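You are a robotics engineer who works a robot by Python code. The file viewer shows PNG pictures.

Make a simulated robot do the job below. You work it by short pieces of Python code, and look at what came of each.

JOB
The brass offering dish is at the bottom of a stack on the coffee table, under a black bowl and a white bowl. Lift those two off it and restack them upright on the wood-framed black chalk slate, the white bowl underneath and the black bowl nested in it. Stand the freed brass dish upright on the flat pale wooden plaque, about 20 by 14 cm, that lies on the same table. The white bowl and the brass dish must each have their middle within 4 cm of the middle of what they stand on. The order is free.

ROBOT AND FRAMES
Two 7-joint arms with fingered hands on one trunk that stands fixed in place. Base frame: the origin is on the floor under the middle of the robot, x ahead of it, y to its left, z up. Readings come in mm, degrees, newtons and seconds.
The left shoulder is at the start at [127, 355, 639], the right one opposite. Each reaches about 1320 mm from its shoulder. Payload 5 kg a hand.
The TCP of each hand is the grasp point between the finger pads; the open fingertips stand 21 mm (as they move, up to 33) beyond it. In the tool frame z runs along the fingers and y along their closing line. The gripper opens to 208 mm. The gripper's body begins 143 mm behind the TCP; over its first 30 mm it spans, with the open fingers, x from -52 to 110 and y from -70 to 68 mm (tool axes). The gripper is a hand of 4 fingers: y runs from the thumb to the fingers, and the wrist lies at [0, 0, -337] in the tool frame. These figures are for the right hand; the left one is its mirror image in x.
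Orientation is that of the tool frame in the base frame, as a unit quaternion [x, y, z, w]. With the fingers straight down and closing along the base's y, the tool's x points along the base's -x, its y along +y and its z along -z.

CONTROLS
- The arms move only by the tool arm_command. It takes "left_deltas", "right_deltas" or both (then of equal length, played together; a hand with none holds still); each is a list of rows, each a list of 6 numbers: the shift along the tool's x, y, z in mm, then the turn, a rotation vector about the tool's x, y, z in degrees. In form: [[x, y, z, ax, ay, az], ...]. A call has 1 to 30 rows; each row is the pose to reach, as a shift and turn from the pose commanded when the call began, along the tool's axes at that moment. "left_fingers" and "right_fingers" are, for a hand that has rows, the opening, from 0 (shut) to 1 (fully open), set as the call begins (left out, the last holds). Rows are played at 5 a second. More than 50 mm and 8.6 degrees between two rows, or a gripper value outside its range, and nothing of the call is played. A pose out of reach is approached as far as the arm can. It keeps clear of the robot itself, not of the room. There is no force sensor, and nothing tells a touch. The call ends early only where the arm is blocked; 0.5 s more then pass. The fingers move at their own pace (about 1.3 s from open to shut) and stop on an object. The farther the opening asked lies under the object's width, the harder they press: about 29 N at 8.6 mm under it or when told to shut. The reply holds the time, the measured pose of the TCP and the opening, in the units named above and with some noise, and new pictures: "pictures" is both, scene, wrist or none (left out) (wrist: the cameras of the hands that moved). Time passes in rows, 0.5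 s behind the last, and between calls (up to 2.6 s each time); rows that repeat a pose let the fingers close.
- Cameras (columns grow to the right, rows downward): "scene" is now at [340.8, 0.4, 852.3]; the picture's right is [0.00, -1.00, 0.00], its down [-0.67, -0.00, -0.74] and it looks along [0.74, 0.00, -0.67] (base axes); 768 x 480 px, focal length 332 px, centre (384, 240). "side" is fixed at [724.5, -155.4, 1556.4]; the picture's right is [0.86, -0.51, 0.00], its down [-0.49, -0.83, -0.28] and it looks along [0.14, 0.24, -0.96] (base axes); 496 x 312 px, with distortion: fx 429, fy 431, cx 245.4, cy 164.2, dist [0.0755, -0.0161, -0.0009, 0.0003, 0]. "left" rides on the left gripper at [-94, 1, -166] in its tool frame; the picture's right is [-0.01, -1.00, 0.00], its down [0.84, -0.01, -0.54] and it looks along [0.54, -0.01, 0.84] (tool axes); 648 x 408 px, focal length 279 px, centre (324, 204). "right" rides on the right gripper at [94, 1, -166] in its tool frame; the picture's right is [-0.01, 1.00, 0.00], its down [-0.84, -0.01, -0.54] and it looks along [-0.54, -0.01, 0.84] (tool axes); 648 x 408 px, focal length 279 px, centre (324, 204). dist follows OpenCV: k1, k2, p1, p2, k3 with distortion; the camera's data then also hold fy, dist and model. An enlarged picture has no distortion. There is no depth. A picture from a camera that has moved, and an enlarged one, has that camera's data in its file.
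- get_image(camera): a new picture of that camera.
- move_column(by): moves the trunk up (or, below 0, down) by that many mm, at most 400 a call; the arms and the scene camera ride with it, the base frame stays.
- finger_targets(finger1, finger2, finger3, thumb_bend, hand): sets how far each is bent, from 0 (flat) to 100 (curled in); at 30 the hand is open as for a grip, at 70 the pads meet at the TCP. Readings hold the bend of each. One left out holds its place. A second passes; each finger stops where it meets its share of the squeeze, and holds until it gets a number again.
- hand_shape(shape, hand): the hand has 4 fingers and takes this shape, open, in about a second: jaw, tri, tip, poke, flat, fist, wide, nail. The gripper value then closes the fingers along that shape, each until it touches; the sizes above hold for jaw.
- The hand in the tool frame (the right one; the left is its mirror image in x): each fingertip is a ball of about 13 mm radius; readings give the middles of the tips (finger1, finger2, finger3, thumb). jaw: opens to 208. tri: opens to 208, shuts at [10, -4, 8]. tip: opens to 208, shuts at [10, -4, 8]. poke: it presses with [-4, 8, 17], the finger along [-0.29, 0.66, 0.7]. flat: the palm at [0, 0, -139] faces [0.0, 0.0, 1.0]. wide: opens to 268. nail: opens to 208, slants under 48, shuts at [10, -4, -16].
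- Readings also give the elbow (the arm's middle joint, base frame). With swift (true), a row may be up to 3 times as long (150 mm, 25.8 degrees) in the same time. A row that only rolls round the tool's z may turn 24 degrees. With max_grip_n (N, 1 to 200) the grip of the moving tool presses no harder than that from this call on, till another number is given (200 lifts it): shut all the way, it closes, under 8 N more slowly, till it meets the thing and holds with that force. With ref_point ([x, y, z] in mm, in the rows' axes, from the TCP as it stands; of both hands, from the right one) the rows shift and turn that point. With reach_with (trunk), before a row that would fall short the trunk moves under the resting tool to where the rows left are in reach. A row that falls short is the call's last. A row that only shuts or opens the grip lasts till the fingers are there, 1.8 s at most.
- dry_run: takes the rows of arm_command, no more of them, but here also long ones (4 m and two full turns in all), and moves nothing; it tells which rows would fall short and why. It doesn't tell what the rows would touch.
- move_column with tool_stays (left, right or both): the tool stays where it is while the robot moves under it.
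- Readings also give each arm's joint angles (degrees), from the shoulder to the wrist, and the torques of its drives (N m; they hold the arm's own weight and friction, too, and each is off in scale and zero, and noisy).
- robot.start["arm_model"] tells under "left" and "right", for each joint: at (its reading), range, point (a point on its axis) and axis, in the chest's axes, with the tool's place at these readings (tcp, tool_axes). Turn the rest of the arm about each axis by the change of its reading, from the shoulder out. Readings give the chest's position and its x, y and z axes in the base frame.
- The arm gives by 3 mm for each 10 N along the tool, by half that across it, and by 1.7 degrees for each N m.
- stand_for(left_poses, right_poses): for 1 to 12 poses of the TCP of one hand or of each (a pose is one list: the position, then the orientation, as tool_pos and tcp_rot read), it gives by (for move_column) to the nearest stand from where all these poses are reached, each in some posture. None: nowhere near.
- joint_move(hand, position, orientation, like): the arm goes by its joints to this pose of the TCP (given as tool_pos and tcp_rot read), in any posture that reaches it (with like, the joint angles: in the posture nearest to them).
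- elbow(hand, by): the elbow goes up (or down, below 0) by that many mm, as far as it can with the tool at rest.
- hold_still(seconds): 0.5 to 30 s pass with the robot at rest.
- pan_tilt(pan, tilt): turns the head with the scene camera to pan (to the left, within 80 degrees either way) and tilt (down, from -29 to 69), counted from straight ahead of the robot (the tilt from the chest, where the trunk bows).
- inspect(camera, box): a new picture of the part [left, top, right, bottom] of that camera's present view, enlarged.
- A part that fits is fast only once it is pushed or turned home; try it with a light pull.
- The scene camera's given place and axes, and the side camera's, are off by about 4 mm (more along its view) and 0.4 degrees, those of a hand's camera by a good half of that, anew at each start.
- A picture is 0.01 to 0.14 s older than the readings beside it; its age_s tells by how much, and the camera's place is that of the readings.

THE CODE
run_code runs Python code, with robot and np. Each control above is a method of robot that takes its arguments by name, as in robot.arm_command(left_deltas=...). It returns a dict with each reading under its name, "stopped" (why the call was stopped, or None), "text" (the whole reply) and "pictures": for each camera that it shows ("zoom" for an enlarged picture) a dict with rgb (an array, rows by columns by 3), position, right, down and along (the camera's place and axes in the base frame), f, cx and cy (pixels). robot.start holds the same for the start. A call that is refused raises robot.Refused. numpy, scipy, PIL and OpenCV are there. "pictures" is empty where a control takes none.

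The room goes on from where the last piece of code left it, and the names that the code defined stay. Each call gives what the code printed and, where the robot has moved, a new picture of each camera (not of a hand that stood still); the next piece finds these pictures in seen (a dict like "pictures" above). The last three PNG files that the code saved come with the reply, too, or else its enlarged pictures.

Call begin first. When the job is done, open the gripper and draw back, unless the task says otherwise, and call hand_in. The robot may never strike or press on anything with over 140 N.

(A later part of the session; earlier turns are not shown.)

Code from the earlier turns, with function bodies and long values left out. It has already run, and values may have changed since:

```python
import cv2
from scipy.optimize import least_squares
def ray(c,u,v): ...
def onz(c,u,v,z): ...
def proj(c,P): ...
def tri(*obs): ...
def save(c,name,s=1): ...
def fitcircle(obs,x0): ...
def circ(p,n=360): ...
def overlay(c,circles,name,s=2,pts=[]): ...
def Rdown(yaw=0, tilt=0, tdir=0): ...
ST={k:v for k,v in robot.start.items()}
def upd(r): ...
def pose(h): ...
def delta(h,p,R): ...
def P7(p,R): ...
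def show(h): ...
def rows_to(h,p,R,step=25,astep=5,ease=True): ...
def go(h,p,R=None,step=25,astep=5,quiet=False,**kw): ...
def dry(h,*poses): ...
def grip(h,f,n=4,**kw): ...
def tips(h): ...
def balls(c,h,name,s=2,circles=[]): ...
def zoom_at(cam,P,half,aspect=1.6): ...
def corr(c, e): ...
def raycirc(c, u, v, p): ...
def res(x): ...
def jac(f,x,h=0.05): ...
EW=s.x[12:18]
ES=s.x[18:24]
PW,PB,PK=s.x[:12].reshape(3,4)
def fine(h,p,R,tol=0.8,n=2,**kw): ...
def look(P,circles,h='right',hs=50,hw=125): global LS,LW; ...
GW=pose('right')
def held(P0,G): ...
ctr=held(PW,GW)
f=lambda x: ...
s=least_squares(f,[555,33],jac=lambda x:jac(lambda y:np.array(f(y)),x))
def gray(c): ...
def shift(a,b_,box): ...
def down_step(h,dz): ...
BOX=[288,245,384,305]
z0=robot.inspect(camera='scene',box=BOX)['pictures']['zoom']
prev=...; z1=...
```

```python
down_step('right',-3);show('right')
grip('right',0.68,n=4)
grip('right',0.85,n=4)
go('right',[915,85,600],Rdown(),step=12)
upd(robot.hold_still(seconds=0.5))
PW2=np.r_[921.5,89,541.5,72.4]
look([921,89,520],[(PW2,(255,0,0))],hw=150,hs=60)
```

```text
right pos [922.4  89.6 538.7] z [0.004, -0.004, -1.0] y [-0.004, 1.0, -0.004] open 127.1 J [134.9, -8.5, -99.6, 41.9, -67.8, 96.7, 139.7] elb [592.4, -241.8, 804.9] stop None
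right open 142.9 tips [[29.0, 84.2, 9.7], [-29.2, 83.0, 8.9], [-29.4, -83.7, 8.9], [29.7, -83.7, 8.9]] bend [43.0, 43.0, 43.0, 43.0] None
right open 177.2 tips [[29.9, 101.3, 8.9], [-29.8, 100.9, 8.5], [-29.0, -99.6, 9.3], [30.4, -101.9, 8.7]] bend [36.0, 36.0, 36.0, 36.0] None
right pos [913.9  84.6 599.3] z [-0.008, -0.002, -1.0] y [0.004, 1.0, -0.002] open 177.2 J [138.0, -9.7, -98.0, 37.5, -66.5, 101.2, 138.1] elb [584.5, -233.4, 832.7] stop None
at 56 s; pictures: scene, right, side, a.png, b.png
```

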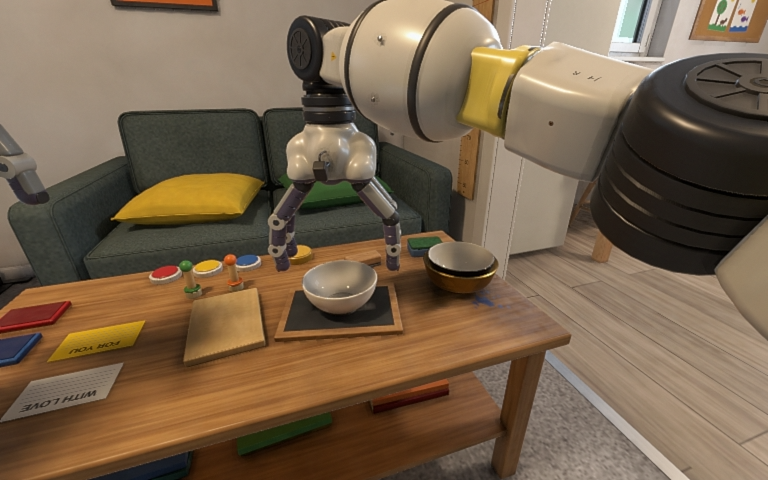

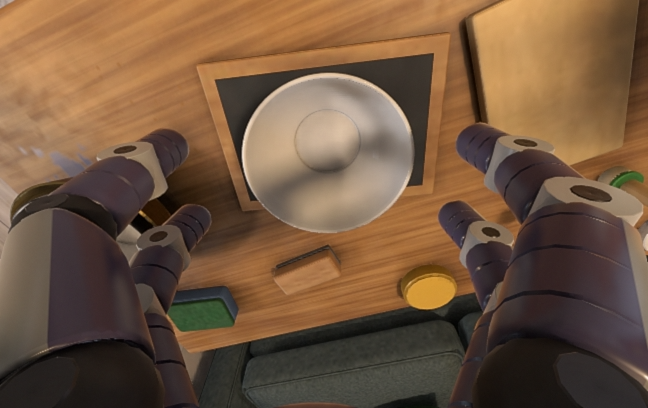

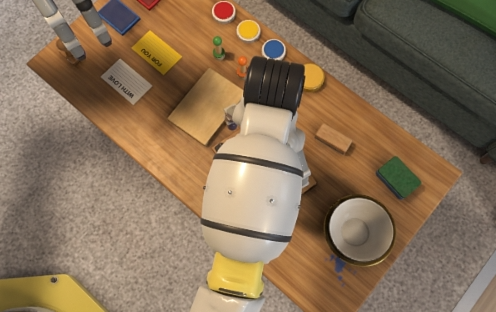

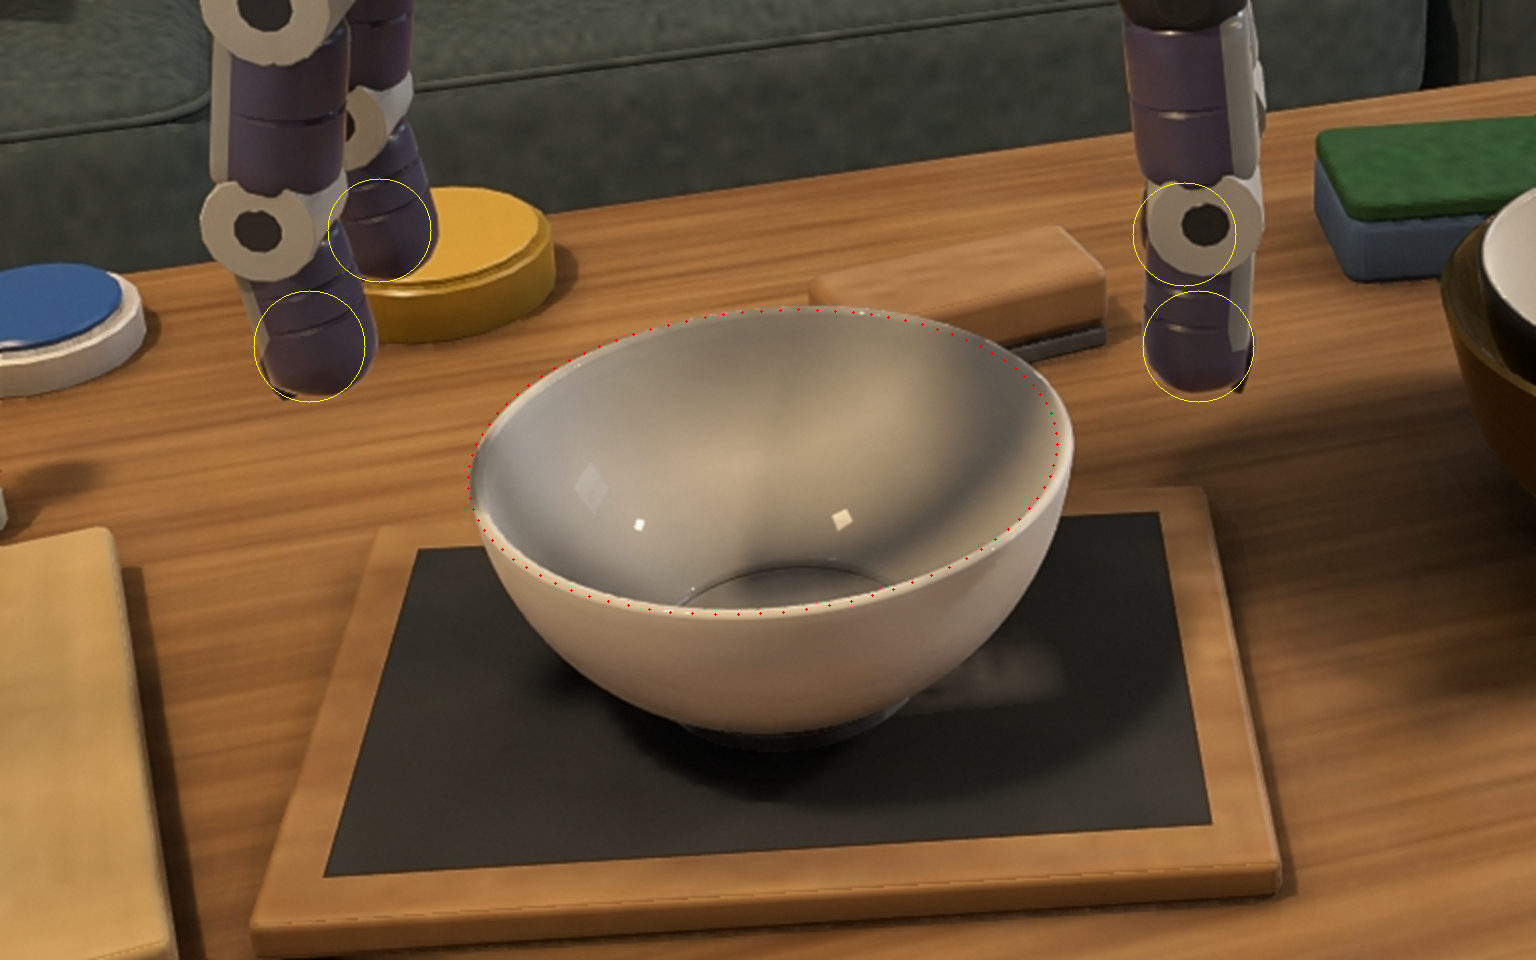

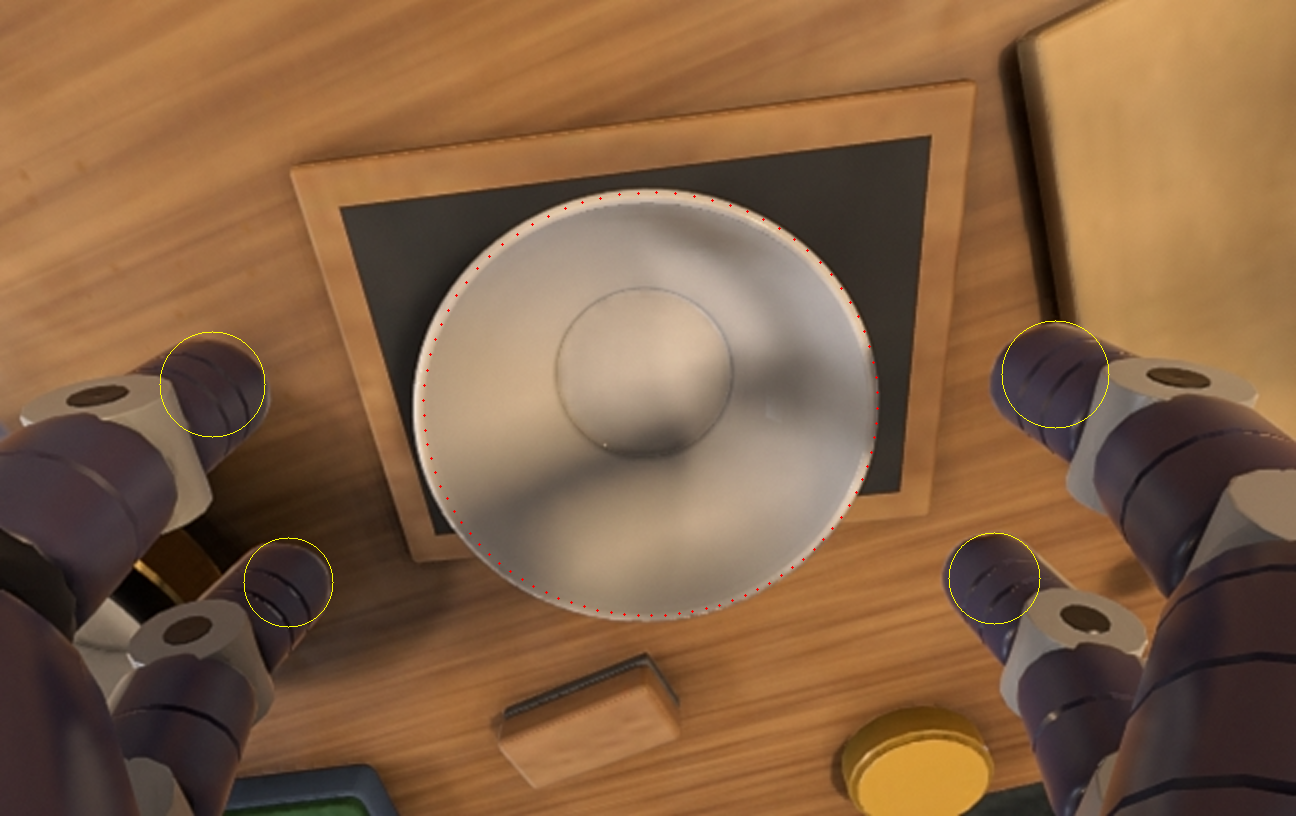

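```python
PW2=np.r_[921.5,87.3,541.5,72.4]
go('right',[970,-50,610],Rdown(),step=25)
go('right',[1025.5,-176,590],Rdown(),step=25)
go('right',[1025.5,-176,562],Rdown(),step=10,right_fingers=0.78)
upd(robot.hold_still(seconds=0.5));show('right')
LS=corr(zoom_at('scene',[1025,-175,530],45),ES);save(LS,'a.png',2)
LW=corr(zoom_at('right',[1025,-175,535],130),EW);save(LW,'b.png',2)
balls(LS,'right','c.png',circles=[(PB,(0,255,0)),(PK,(0,255,255))])
print(tips('right'))
```

```text
right pos [970.5 -49.2 610.5] z [-0.0, 0.01, -1.0] y [-0.002, 1.0, 0.01] open 177.2 J [137.6, -0.1, -98.7, 39.1, -68.6, 101.9, 129.7] elb [595.9, -320.1, 835.9] stop None
right pos [1026.2 -177.9  589.5] z [-0.004, -0.004, -1.0] y [-0.002, 1.0, -0.004] open 177.2 J [135.2, 4.2, -100.6, 31.8, -71.8, 102.8, 117.5] elb [605.9, -354.5, 812.0] stop None
right pos [1026.  -176.   563.6] z [0.008, 0.0, -1.0] y [-0.002, 1.0, -0.0] open 159.7 J [134.1, 6.8, -100.6, 37.5, -72.2, 99.9, 120.4] elb [609.1, -379.8, 806.4] stop None
right pos [1026.  -175.8  563.6] z [0.008, 0.0, -1.0] y [-0.002, 1.0, -0.0] open 161.0 J [134.1, 6.8, -100.6, 37.4, -72.2, 99.9, 120.3] elb [609.1, -379.8, 806.4] stop None
[[ 996.78  -82.96  555.27]
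 [1055.27  -80.94  556.63]
 [1055.45 -269.84  555.93]
 [ 996.25 -269.96  555.36]]
at 62 s; pictures: scene, right, side, a.png, b.png, c.png
```

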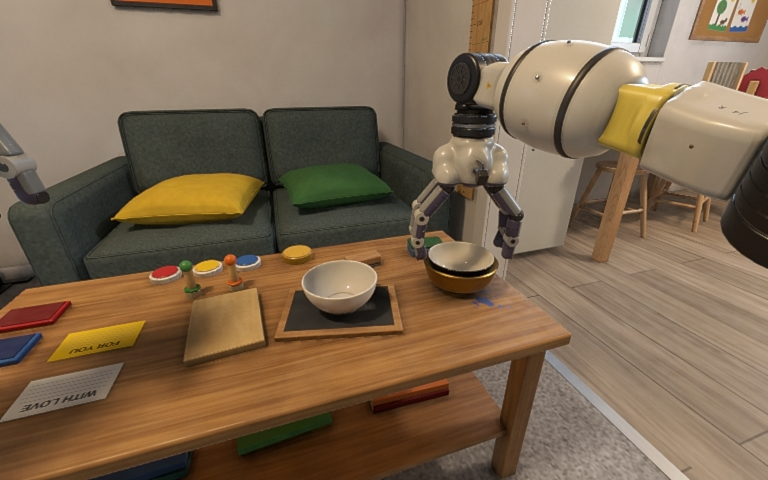

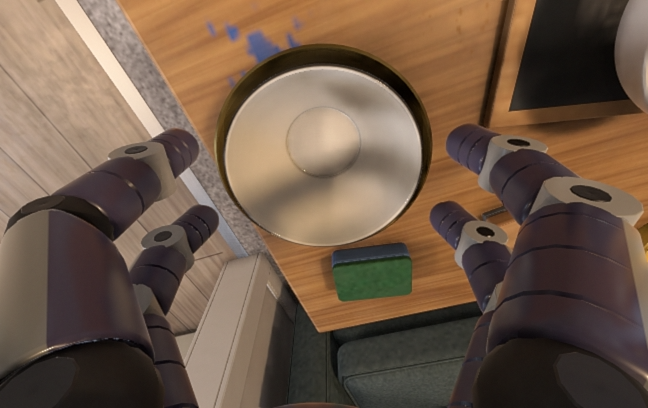

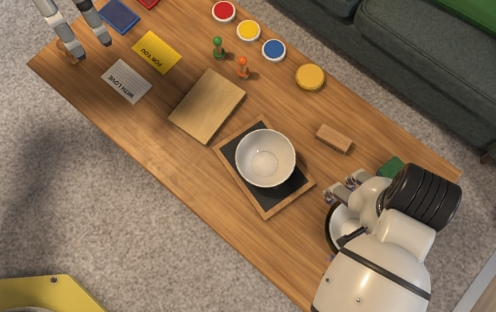

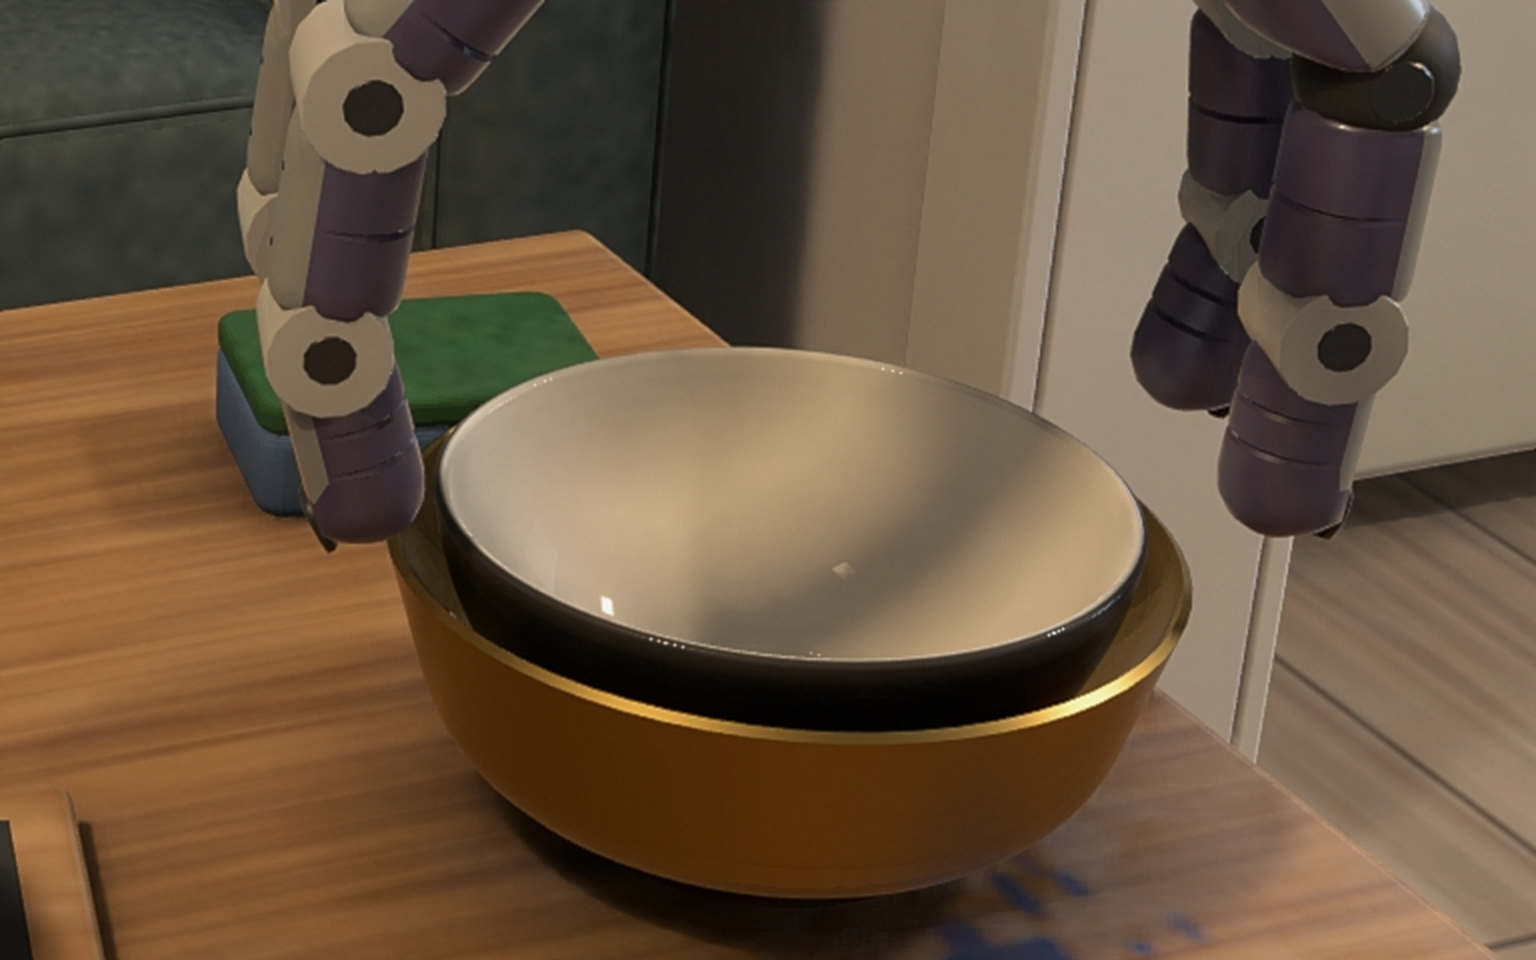

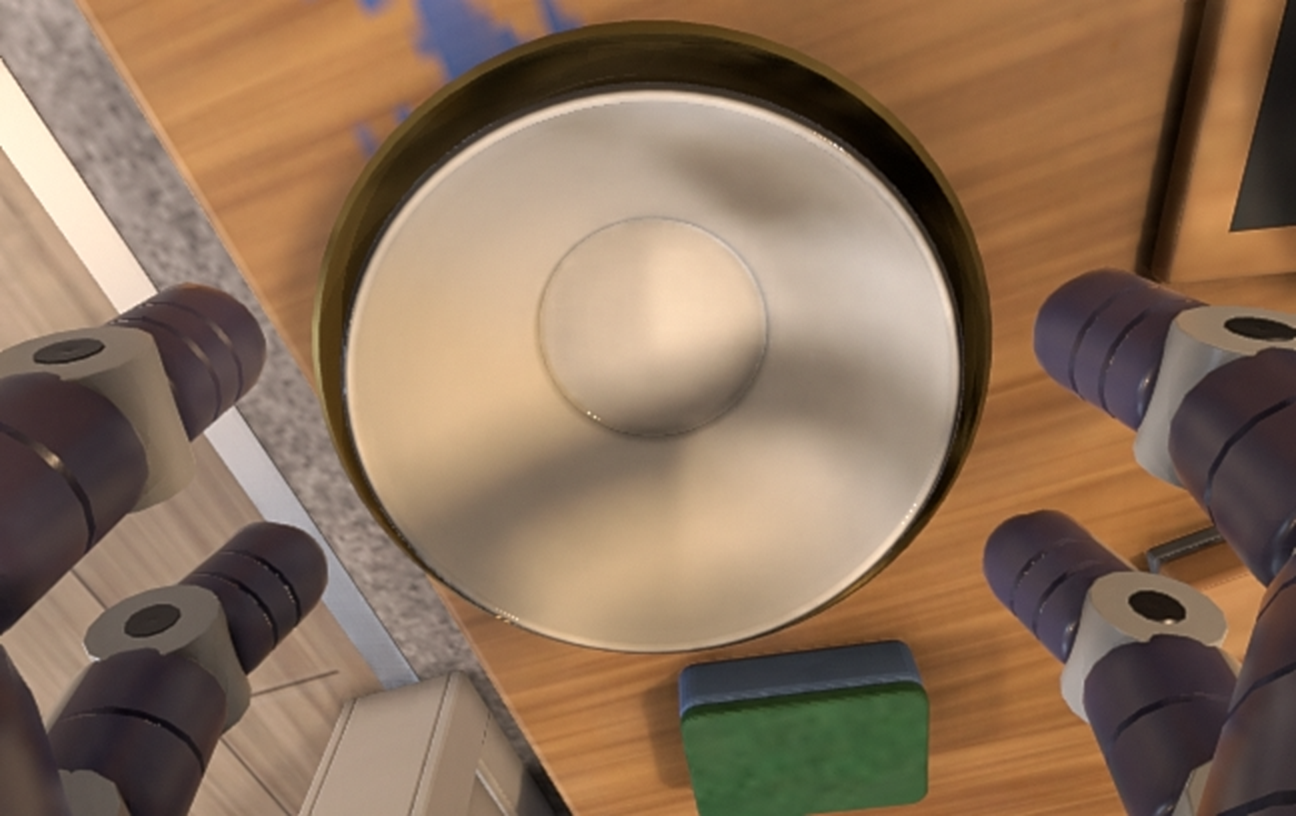

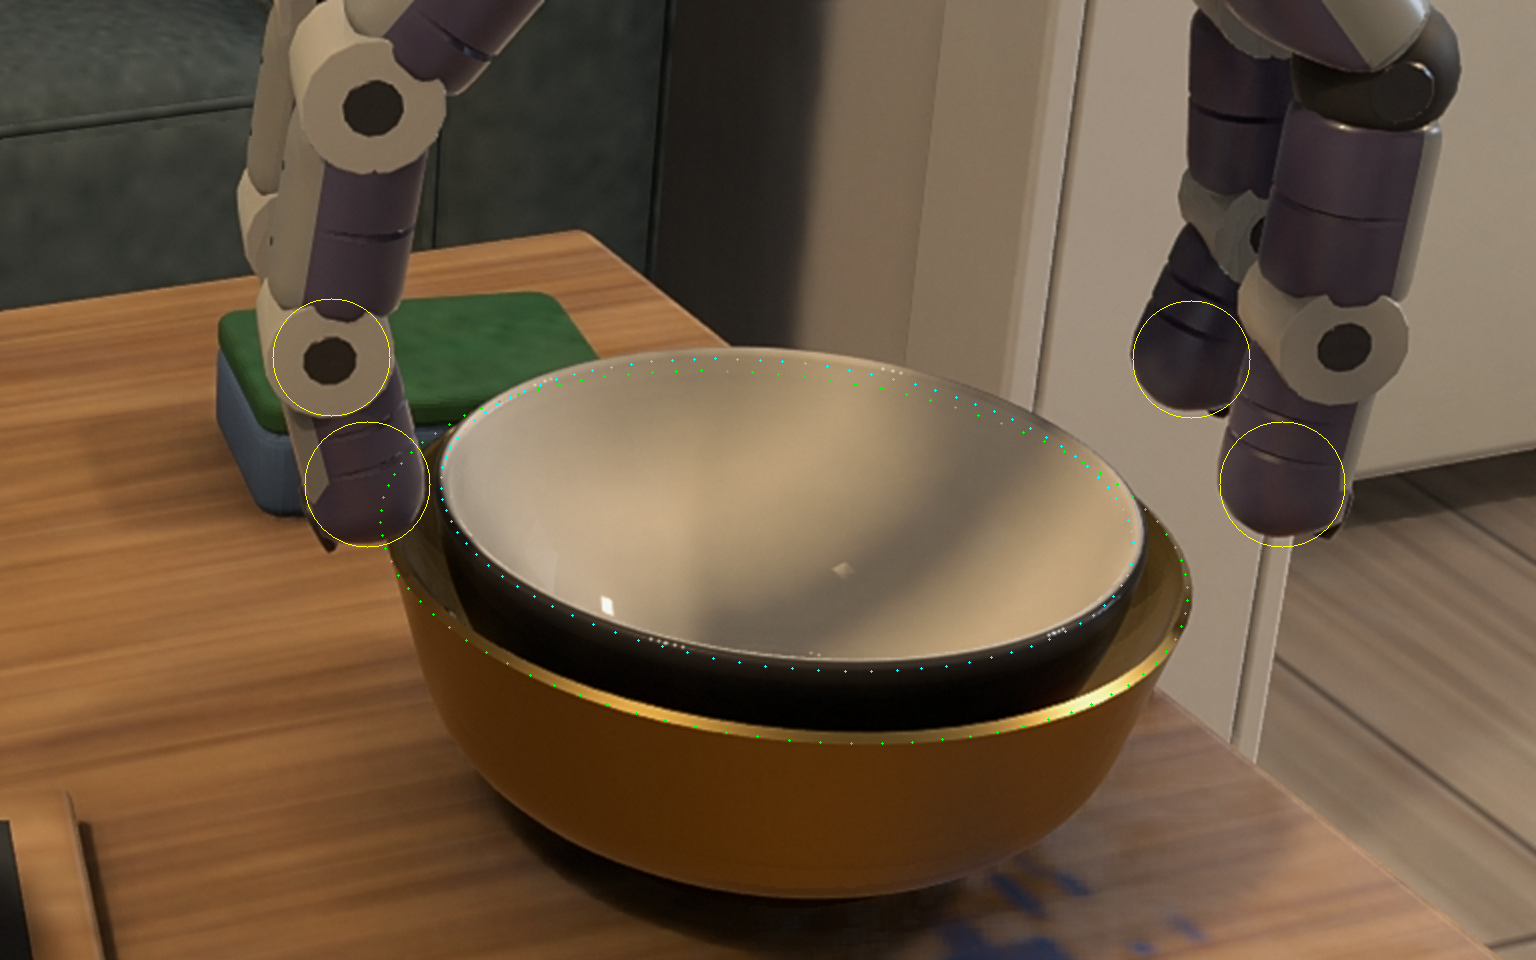

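```python
def fitrim(obs,x0,R=None):
    def f(x):
        p=x if R is None else np.r_[x,R]
        return np.array([raycirc(c,u/2,v/2,p)-t for c,pts,t in obs for u,v in pts])
    s=least_squares(f,x0 if R is None else x0[:3],jac=lambda x:jac(f,x))
    return (s.x if R is None else np.r_[s.x,R]),s.fun
PK2,e=fitrim([(LS,[(434,480),(1148,535),(740,346)],2),(LS,[(850,659)],-2),(LW,[(340,370),(966,360),(655,82),(655,654)],2)],PK);print(PK2,e)
PB2,e=fitrim([(LS,[(1193,600),(850,744),(386,530)],0),(LW,[(311,330),(993,330),(650,19)],0)],PB);print(PB2,e)
grip('right',0.72,n=4)
go('right',[1025.5,PK2[1],552],Rdown(),step=4)
upd(robot.hold_still(seconds=0.5));show('right');print(tips('right'),ST['right_joint torques'])
look([1025,-175,530],[(PB2,(0,255,0)),(PK2,(0,255,255))],hw=130,hs=45)
```

```text
[1025.64 -175.11  537.58   72.67] [-1.08  0.73 -0.21  0.45 -0.7   1.17 -0.47  0.32]
[1025.2  -175.29  527.76   84.45] [ 0.89  0.25 -0.63 -0.75  0.8  -0.44]
right open 150.0 tips [[29.7, 86.3, 8.9], [-28.9, 85.8, 8.7], [-29.2, -86.7, 9.4], [29.8, -87.6, 8.6]] bend [41.0, 41.0, 41.0, 41.0] None
right pos [1025.2 -174.1  551.7] z [-0.0, -0.002, -1.0] y [0.008, 1.0, -0.002] open 150.0 J [133.5, 6.8, -100.7, 37.9, -72.2, 99.6, 121.2] elb [612.5, -377.7, 800.3] stop None
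right pos [1025.2 -174.1  551.4] z [-0.0, -0.002, -1.0] y [0.008, 1.0, -0.002] open 150.0 J [133.5, 6.8, -100.6, 37.9, -72.2, 99.6, 121.2] elb [611.8, -379.0, 797.9] stop None
[[ 996.19  -87.58  542.33]
 [1054.79  -88.55  542.53]
 [1053.71 -261.05  542.17]
 [ 994.7  -261.48  542.97]] [74.19, 3.04, 9.79, -8.34, 0.81, -0.3, -0.42]
at 65 s; pictures: scene, right, side, a.png, b.png
```

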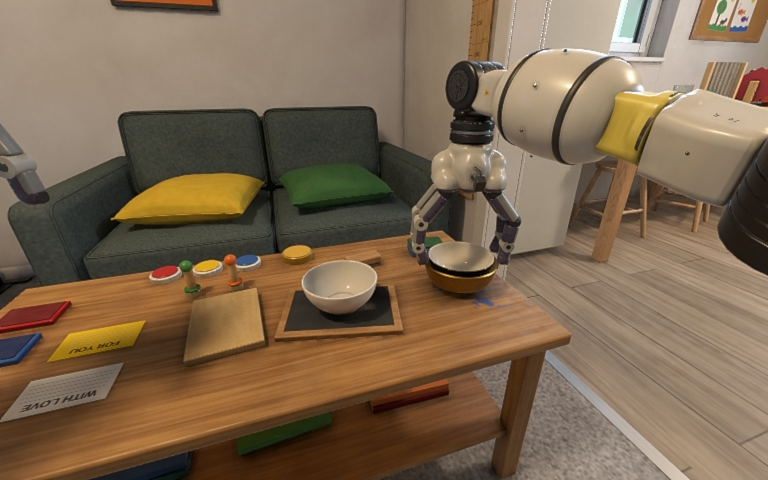

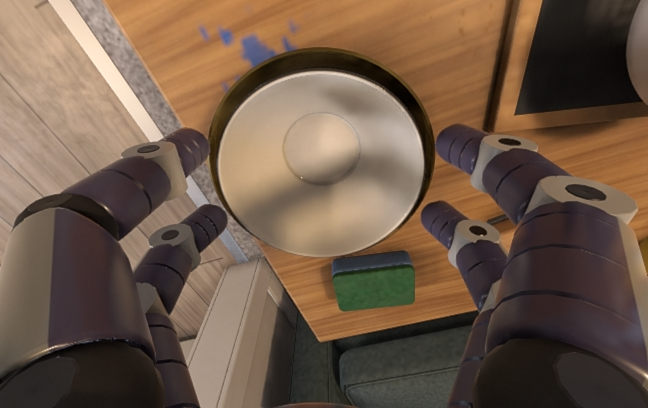

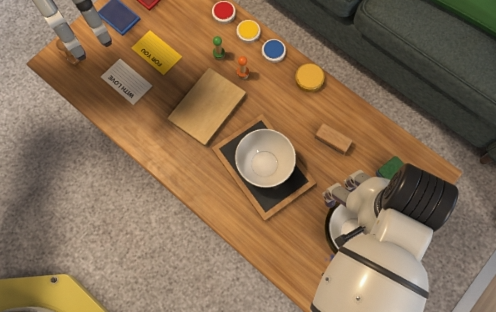

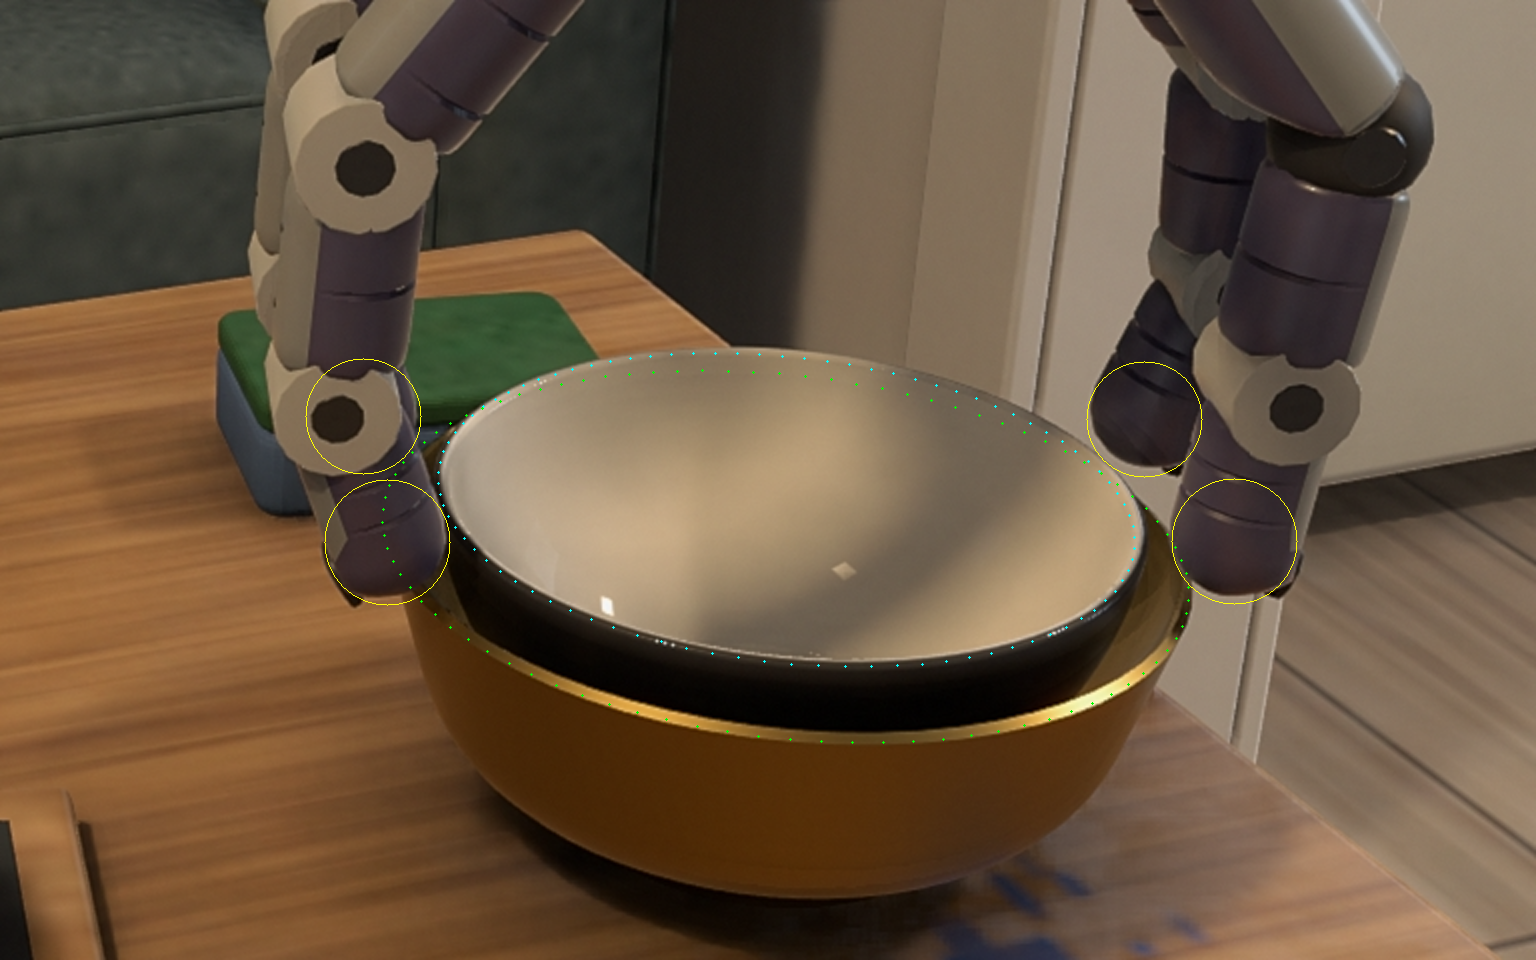

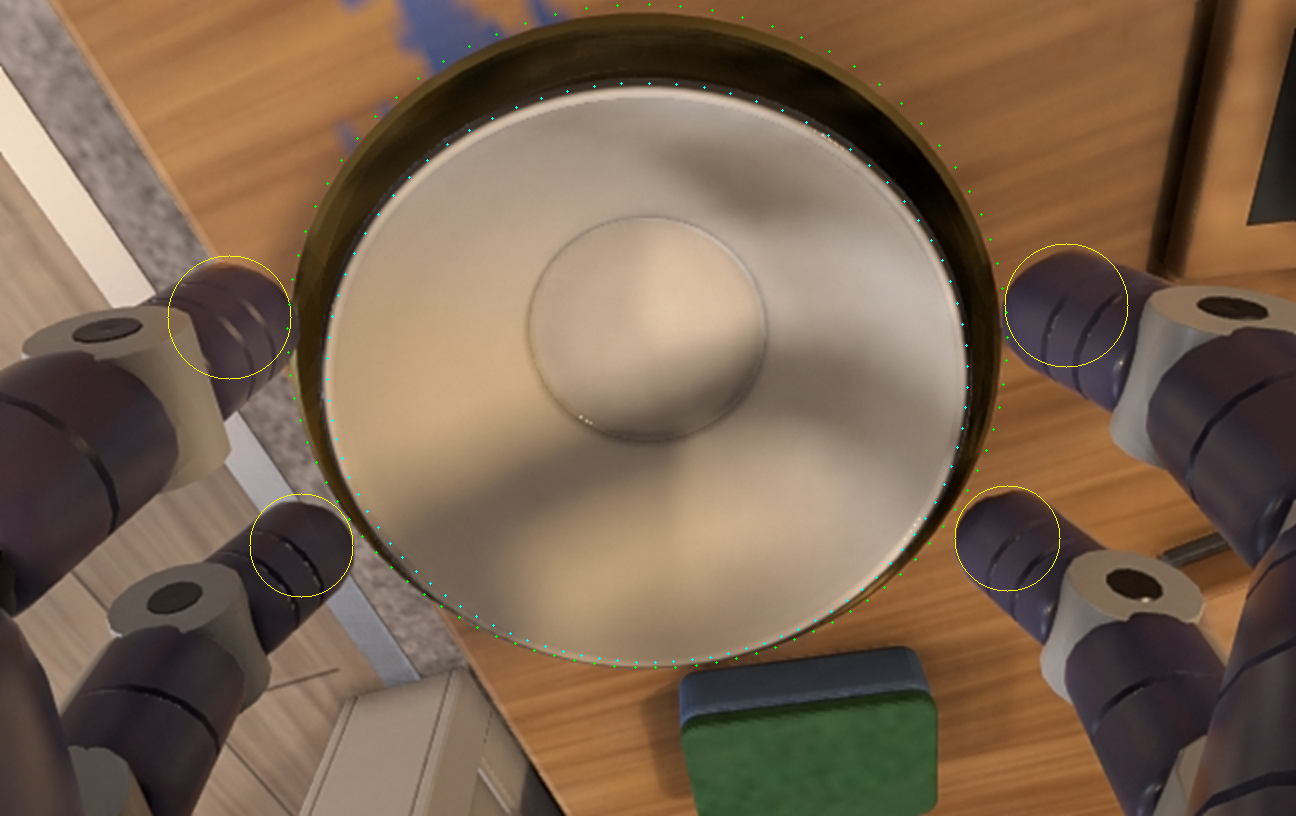

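```python
upd(robot.arm_command(right_deltas=[[0,-1,0,0,0,0]]*4,right_fingers=0.675,max_grip_n=16))
print(ST['right_opening'])
BOX=[405,222,533,302]
prev=robot.inspect(camera='scene',box=BOX)['pictures']['zoom'];z0=prev
print(ST['right_tool_pos'],ST['right_joint torques'][:4])
for i in range(4):
    down_step('right',1.5)
    z1=robot.inspect(camera='scene',box=BOX)['pictures']['zoom']
    sL=shift(prev,z1,[70,80,170,200]);sR=shift(prev,z1,[570,80,680,200])
    print(ST['right_tool_pos'],ST['right_joint torques'][:4],sL,sR,'px/mm',z1['f']/750,ST['right_opening'],ST['right_fingertips']);prev=z1
    if sL[1]<1.8 or sR[1]<1.8: break
save(z1,'c.png')
look([1025,-175,530],[(PB2,(0,255,0)),(PK2,(0,255,255))],hw=130,hs=45)
```

```text
140.3
[1025.4, -174.2, 552.5] [74.81, -1.43, 11.79, -9.91]
[1025.4, -174.6, 549.2] [75.24, -0.34, 11.43, -9.88] [-0.11  5.43] [-0.36  5.33] px/mm 2.6564 140.7 [[29.2, 83.8, 9.2], [-28.3, 83.2, 8.7], [-28.9, -82.8, 8.9], [30.2, -82.1, 8.7]]
[1026.3, -175.6, 547.6] [74.82, -0.5, 12.07, -9.53] [-0.37  2.8 ] [-0.41  2.84] px/mm 2.6564 140.7 [[29.2, 83.8, 9.2], [-28.3, 83.2, 8.7], [-28.9, -82.8, 8.9], [30.2, -82.1, 8.7]]
[1024.6, -174.4, 546.5] [76.0, -1.58, 11.32, -11.34] [-0.88  6.05] [-1.14  6.16] px/mm 2.6564 140.7 [[29.2, 83.8, 9.2], [-28.3, 83.2, 8.7], [-28.9, -82.8, 8.9], [30.2, -82.1, 8.7]]
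[1026.2, -174.9, 545.5] [75.85, -0.48, 8.15, -10.3] [-0.69  1.43] [ 3.03 -0.28] px/mm 2.6564 140.1 [[29.2, 83.8, 9.2], [-28.3, 83.6, 9.0], [-28.9, -82.8, 8.9], [29.0, -83.0, 8.0]]
at 70 s; pictures: scene, right, side, c.png, a.png, b.png
```

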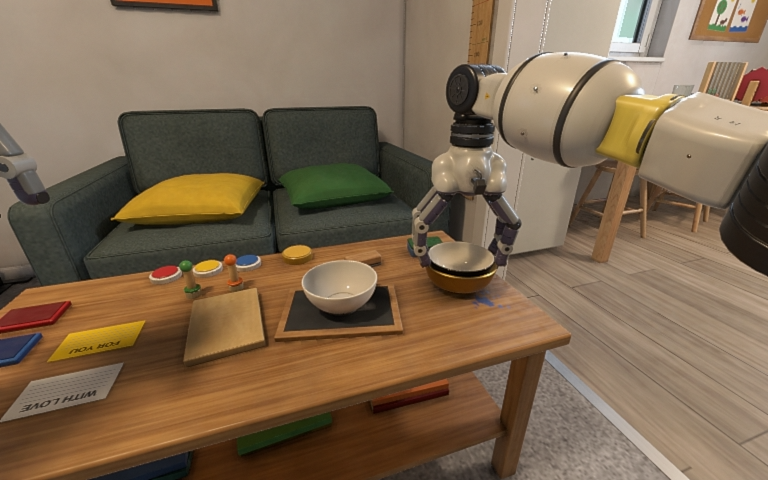

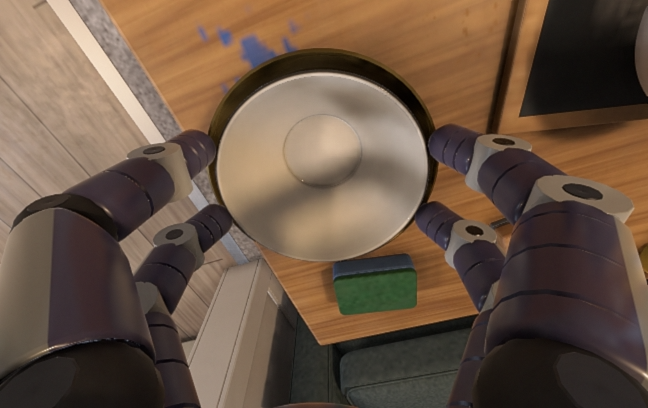

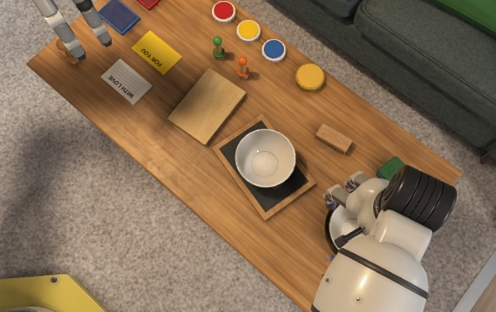

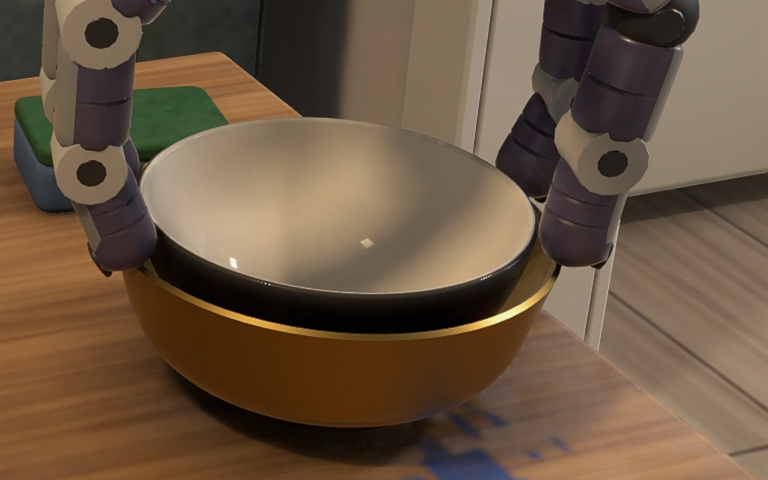

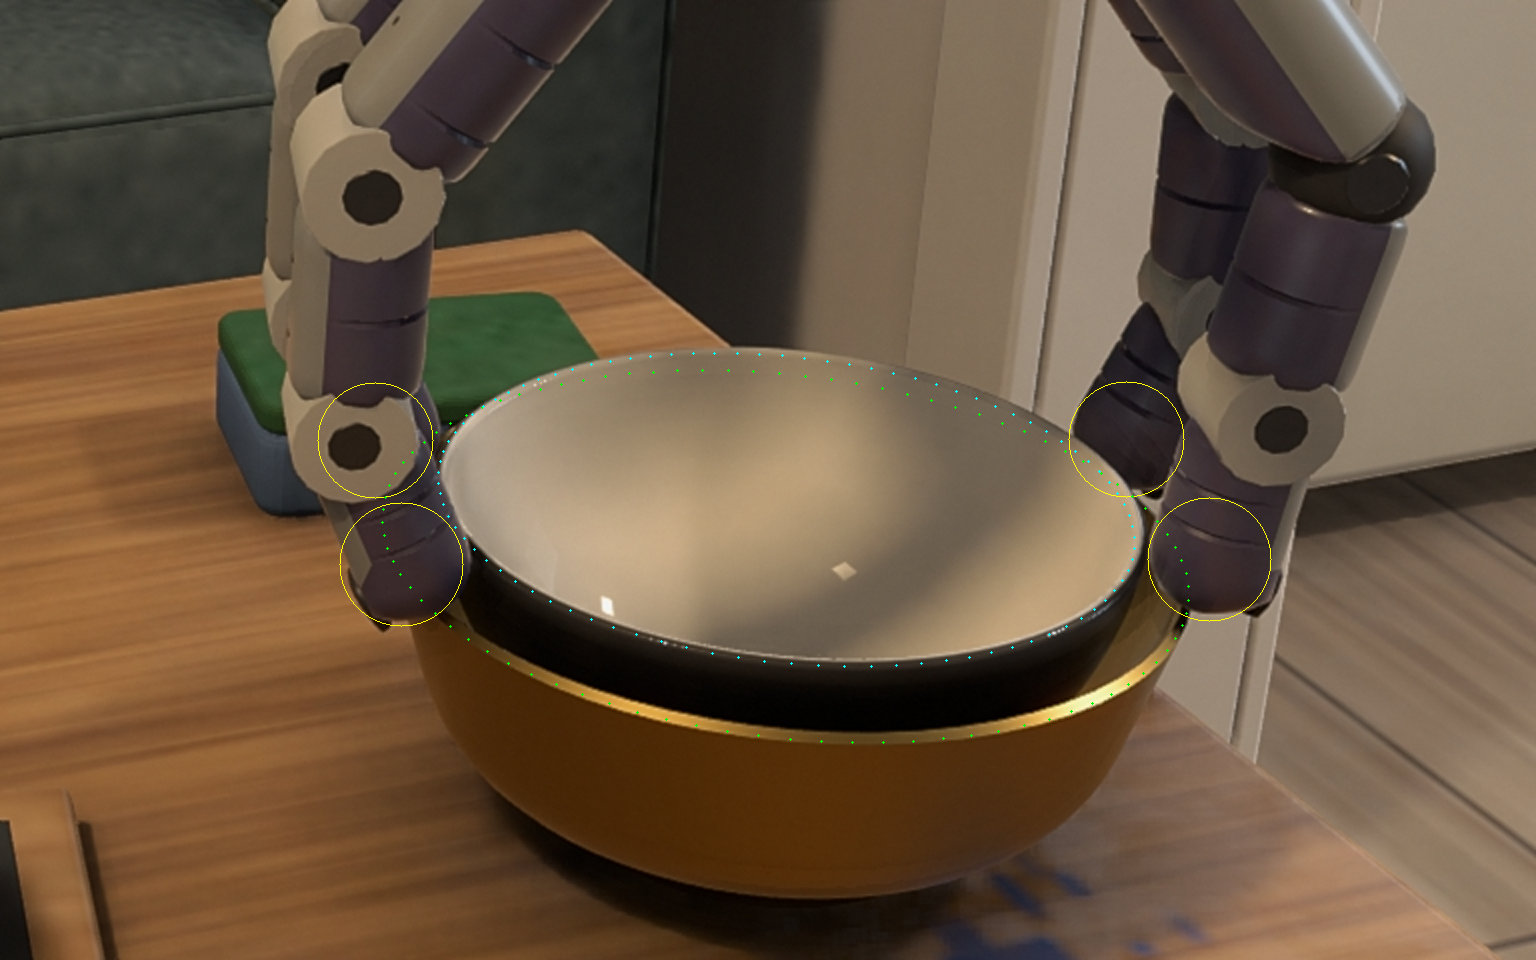

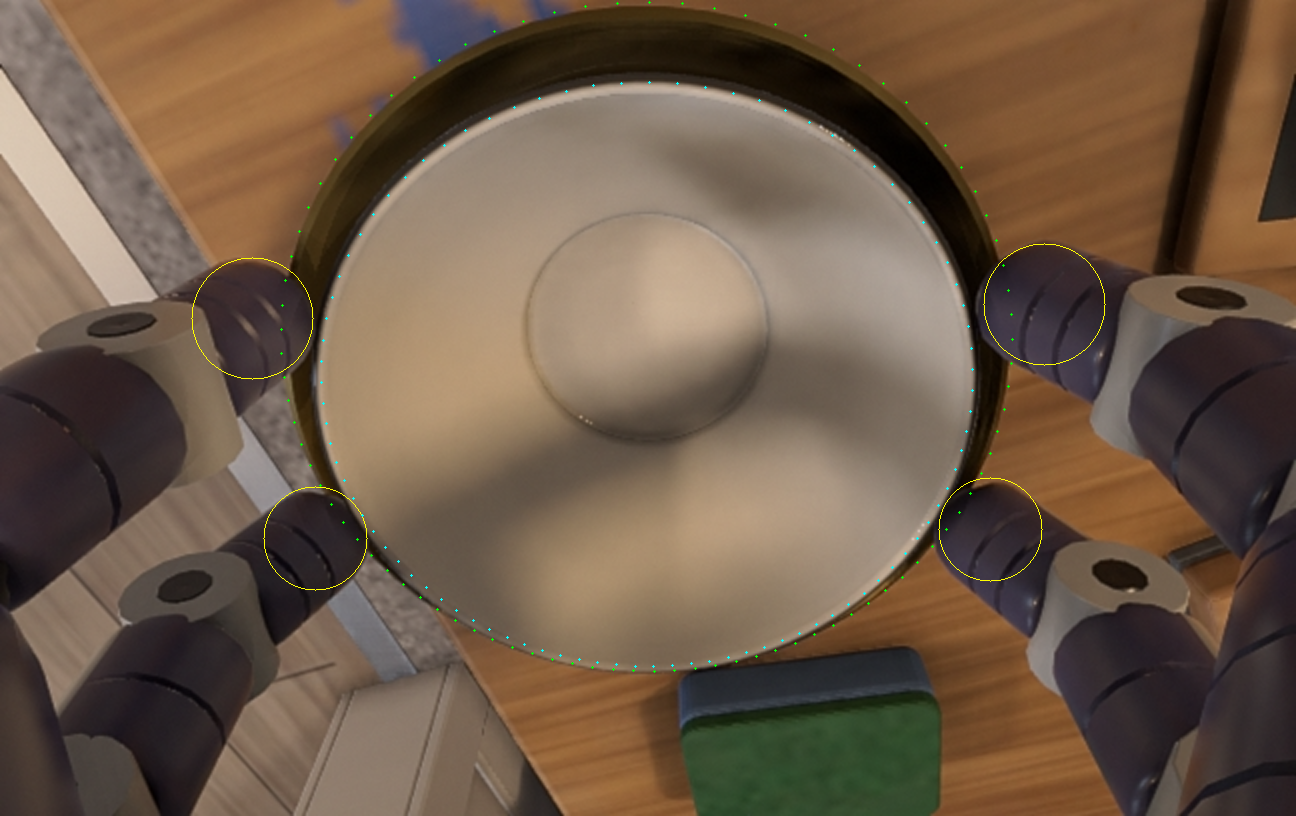

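```python
down_step('right',-0.7)
grip('right',0.55,n=8,max_grip_n=16)
GK=pose('right');show('right')
zc=robot.inspect(camera='scene',box=BOX)['pictures']['zoom'];save(zc,'c.png')
upd(robot.arm_command(right_deltas=[[0,0,-z,0,0,0] for z in (1,2,4,6,8,8)]))
show('right');print(ST['right_fingertips'])
look([1025,-175,530],[(PB2,(0,255,0)),(held(PK2,GK),(0,255,255))],hw=130,hs=45)
```

```text
right open 130.9 tips [[28.9, 78.0, 8.9], [-29.2, 77.9, 7.9], [-28.6, -79.1, 9.3], [29.8, -78.7, 9.0]] bend [45.0, 45.0, 45.0, 45.0] None
right pos [1025.6 -174.5  545.2] z [0.0, 0.0, -1.0] y [0.008, 1.0, 0.0] open 130.9 J [133.2, 7.2, -100.6, 38.5, -72.2, 99.3, 121.4] elb [609.0, -383.7, 796.1] stop None
right pos [1025.9 -175.   554. ] z [-0.0, -0.002, -1.0] y [0.008, 1.0, -0.002] open 130.8 J [133.5, 6.8, -100.5, 37.6, -72.2, 99.8, 121.0] elb [612.4, -380.6, 802.0] stop None
[[28.9, 78.0, 8.9], [-28.8, 77.8, 9.5], [-28.6, -79.1, 9.3], [29.8, -78.7, 9.0]]
at 74 s; pictures: scene, right, side, c.png, a.png, b.png
```

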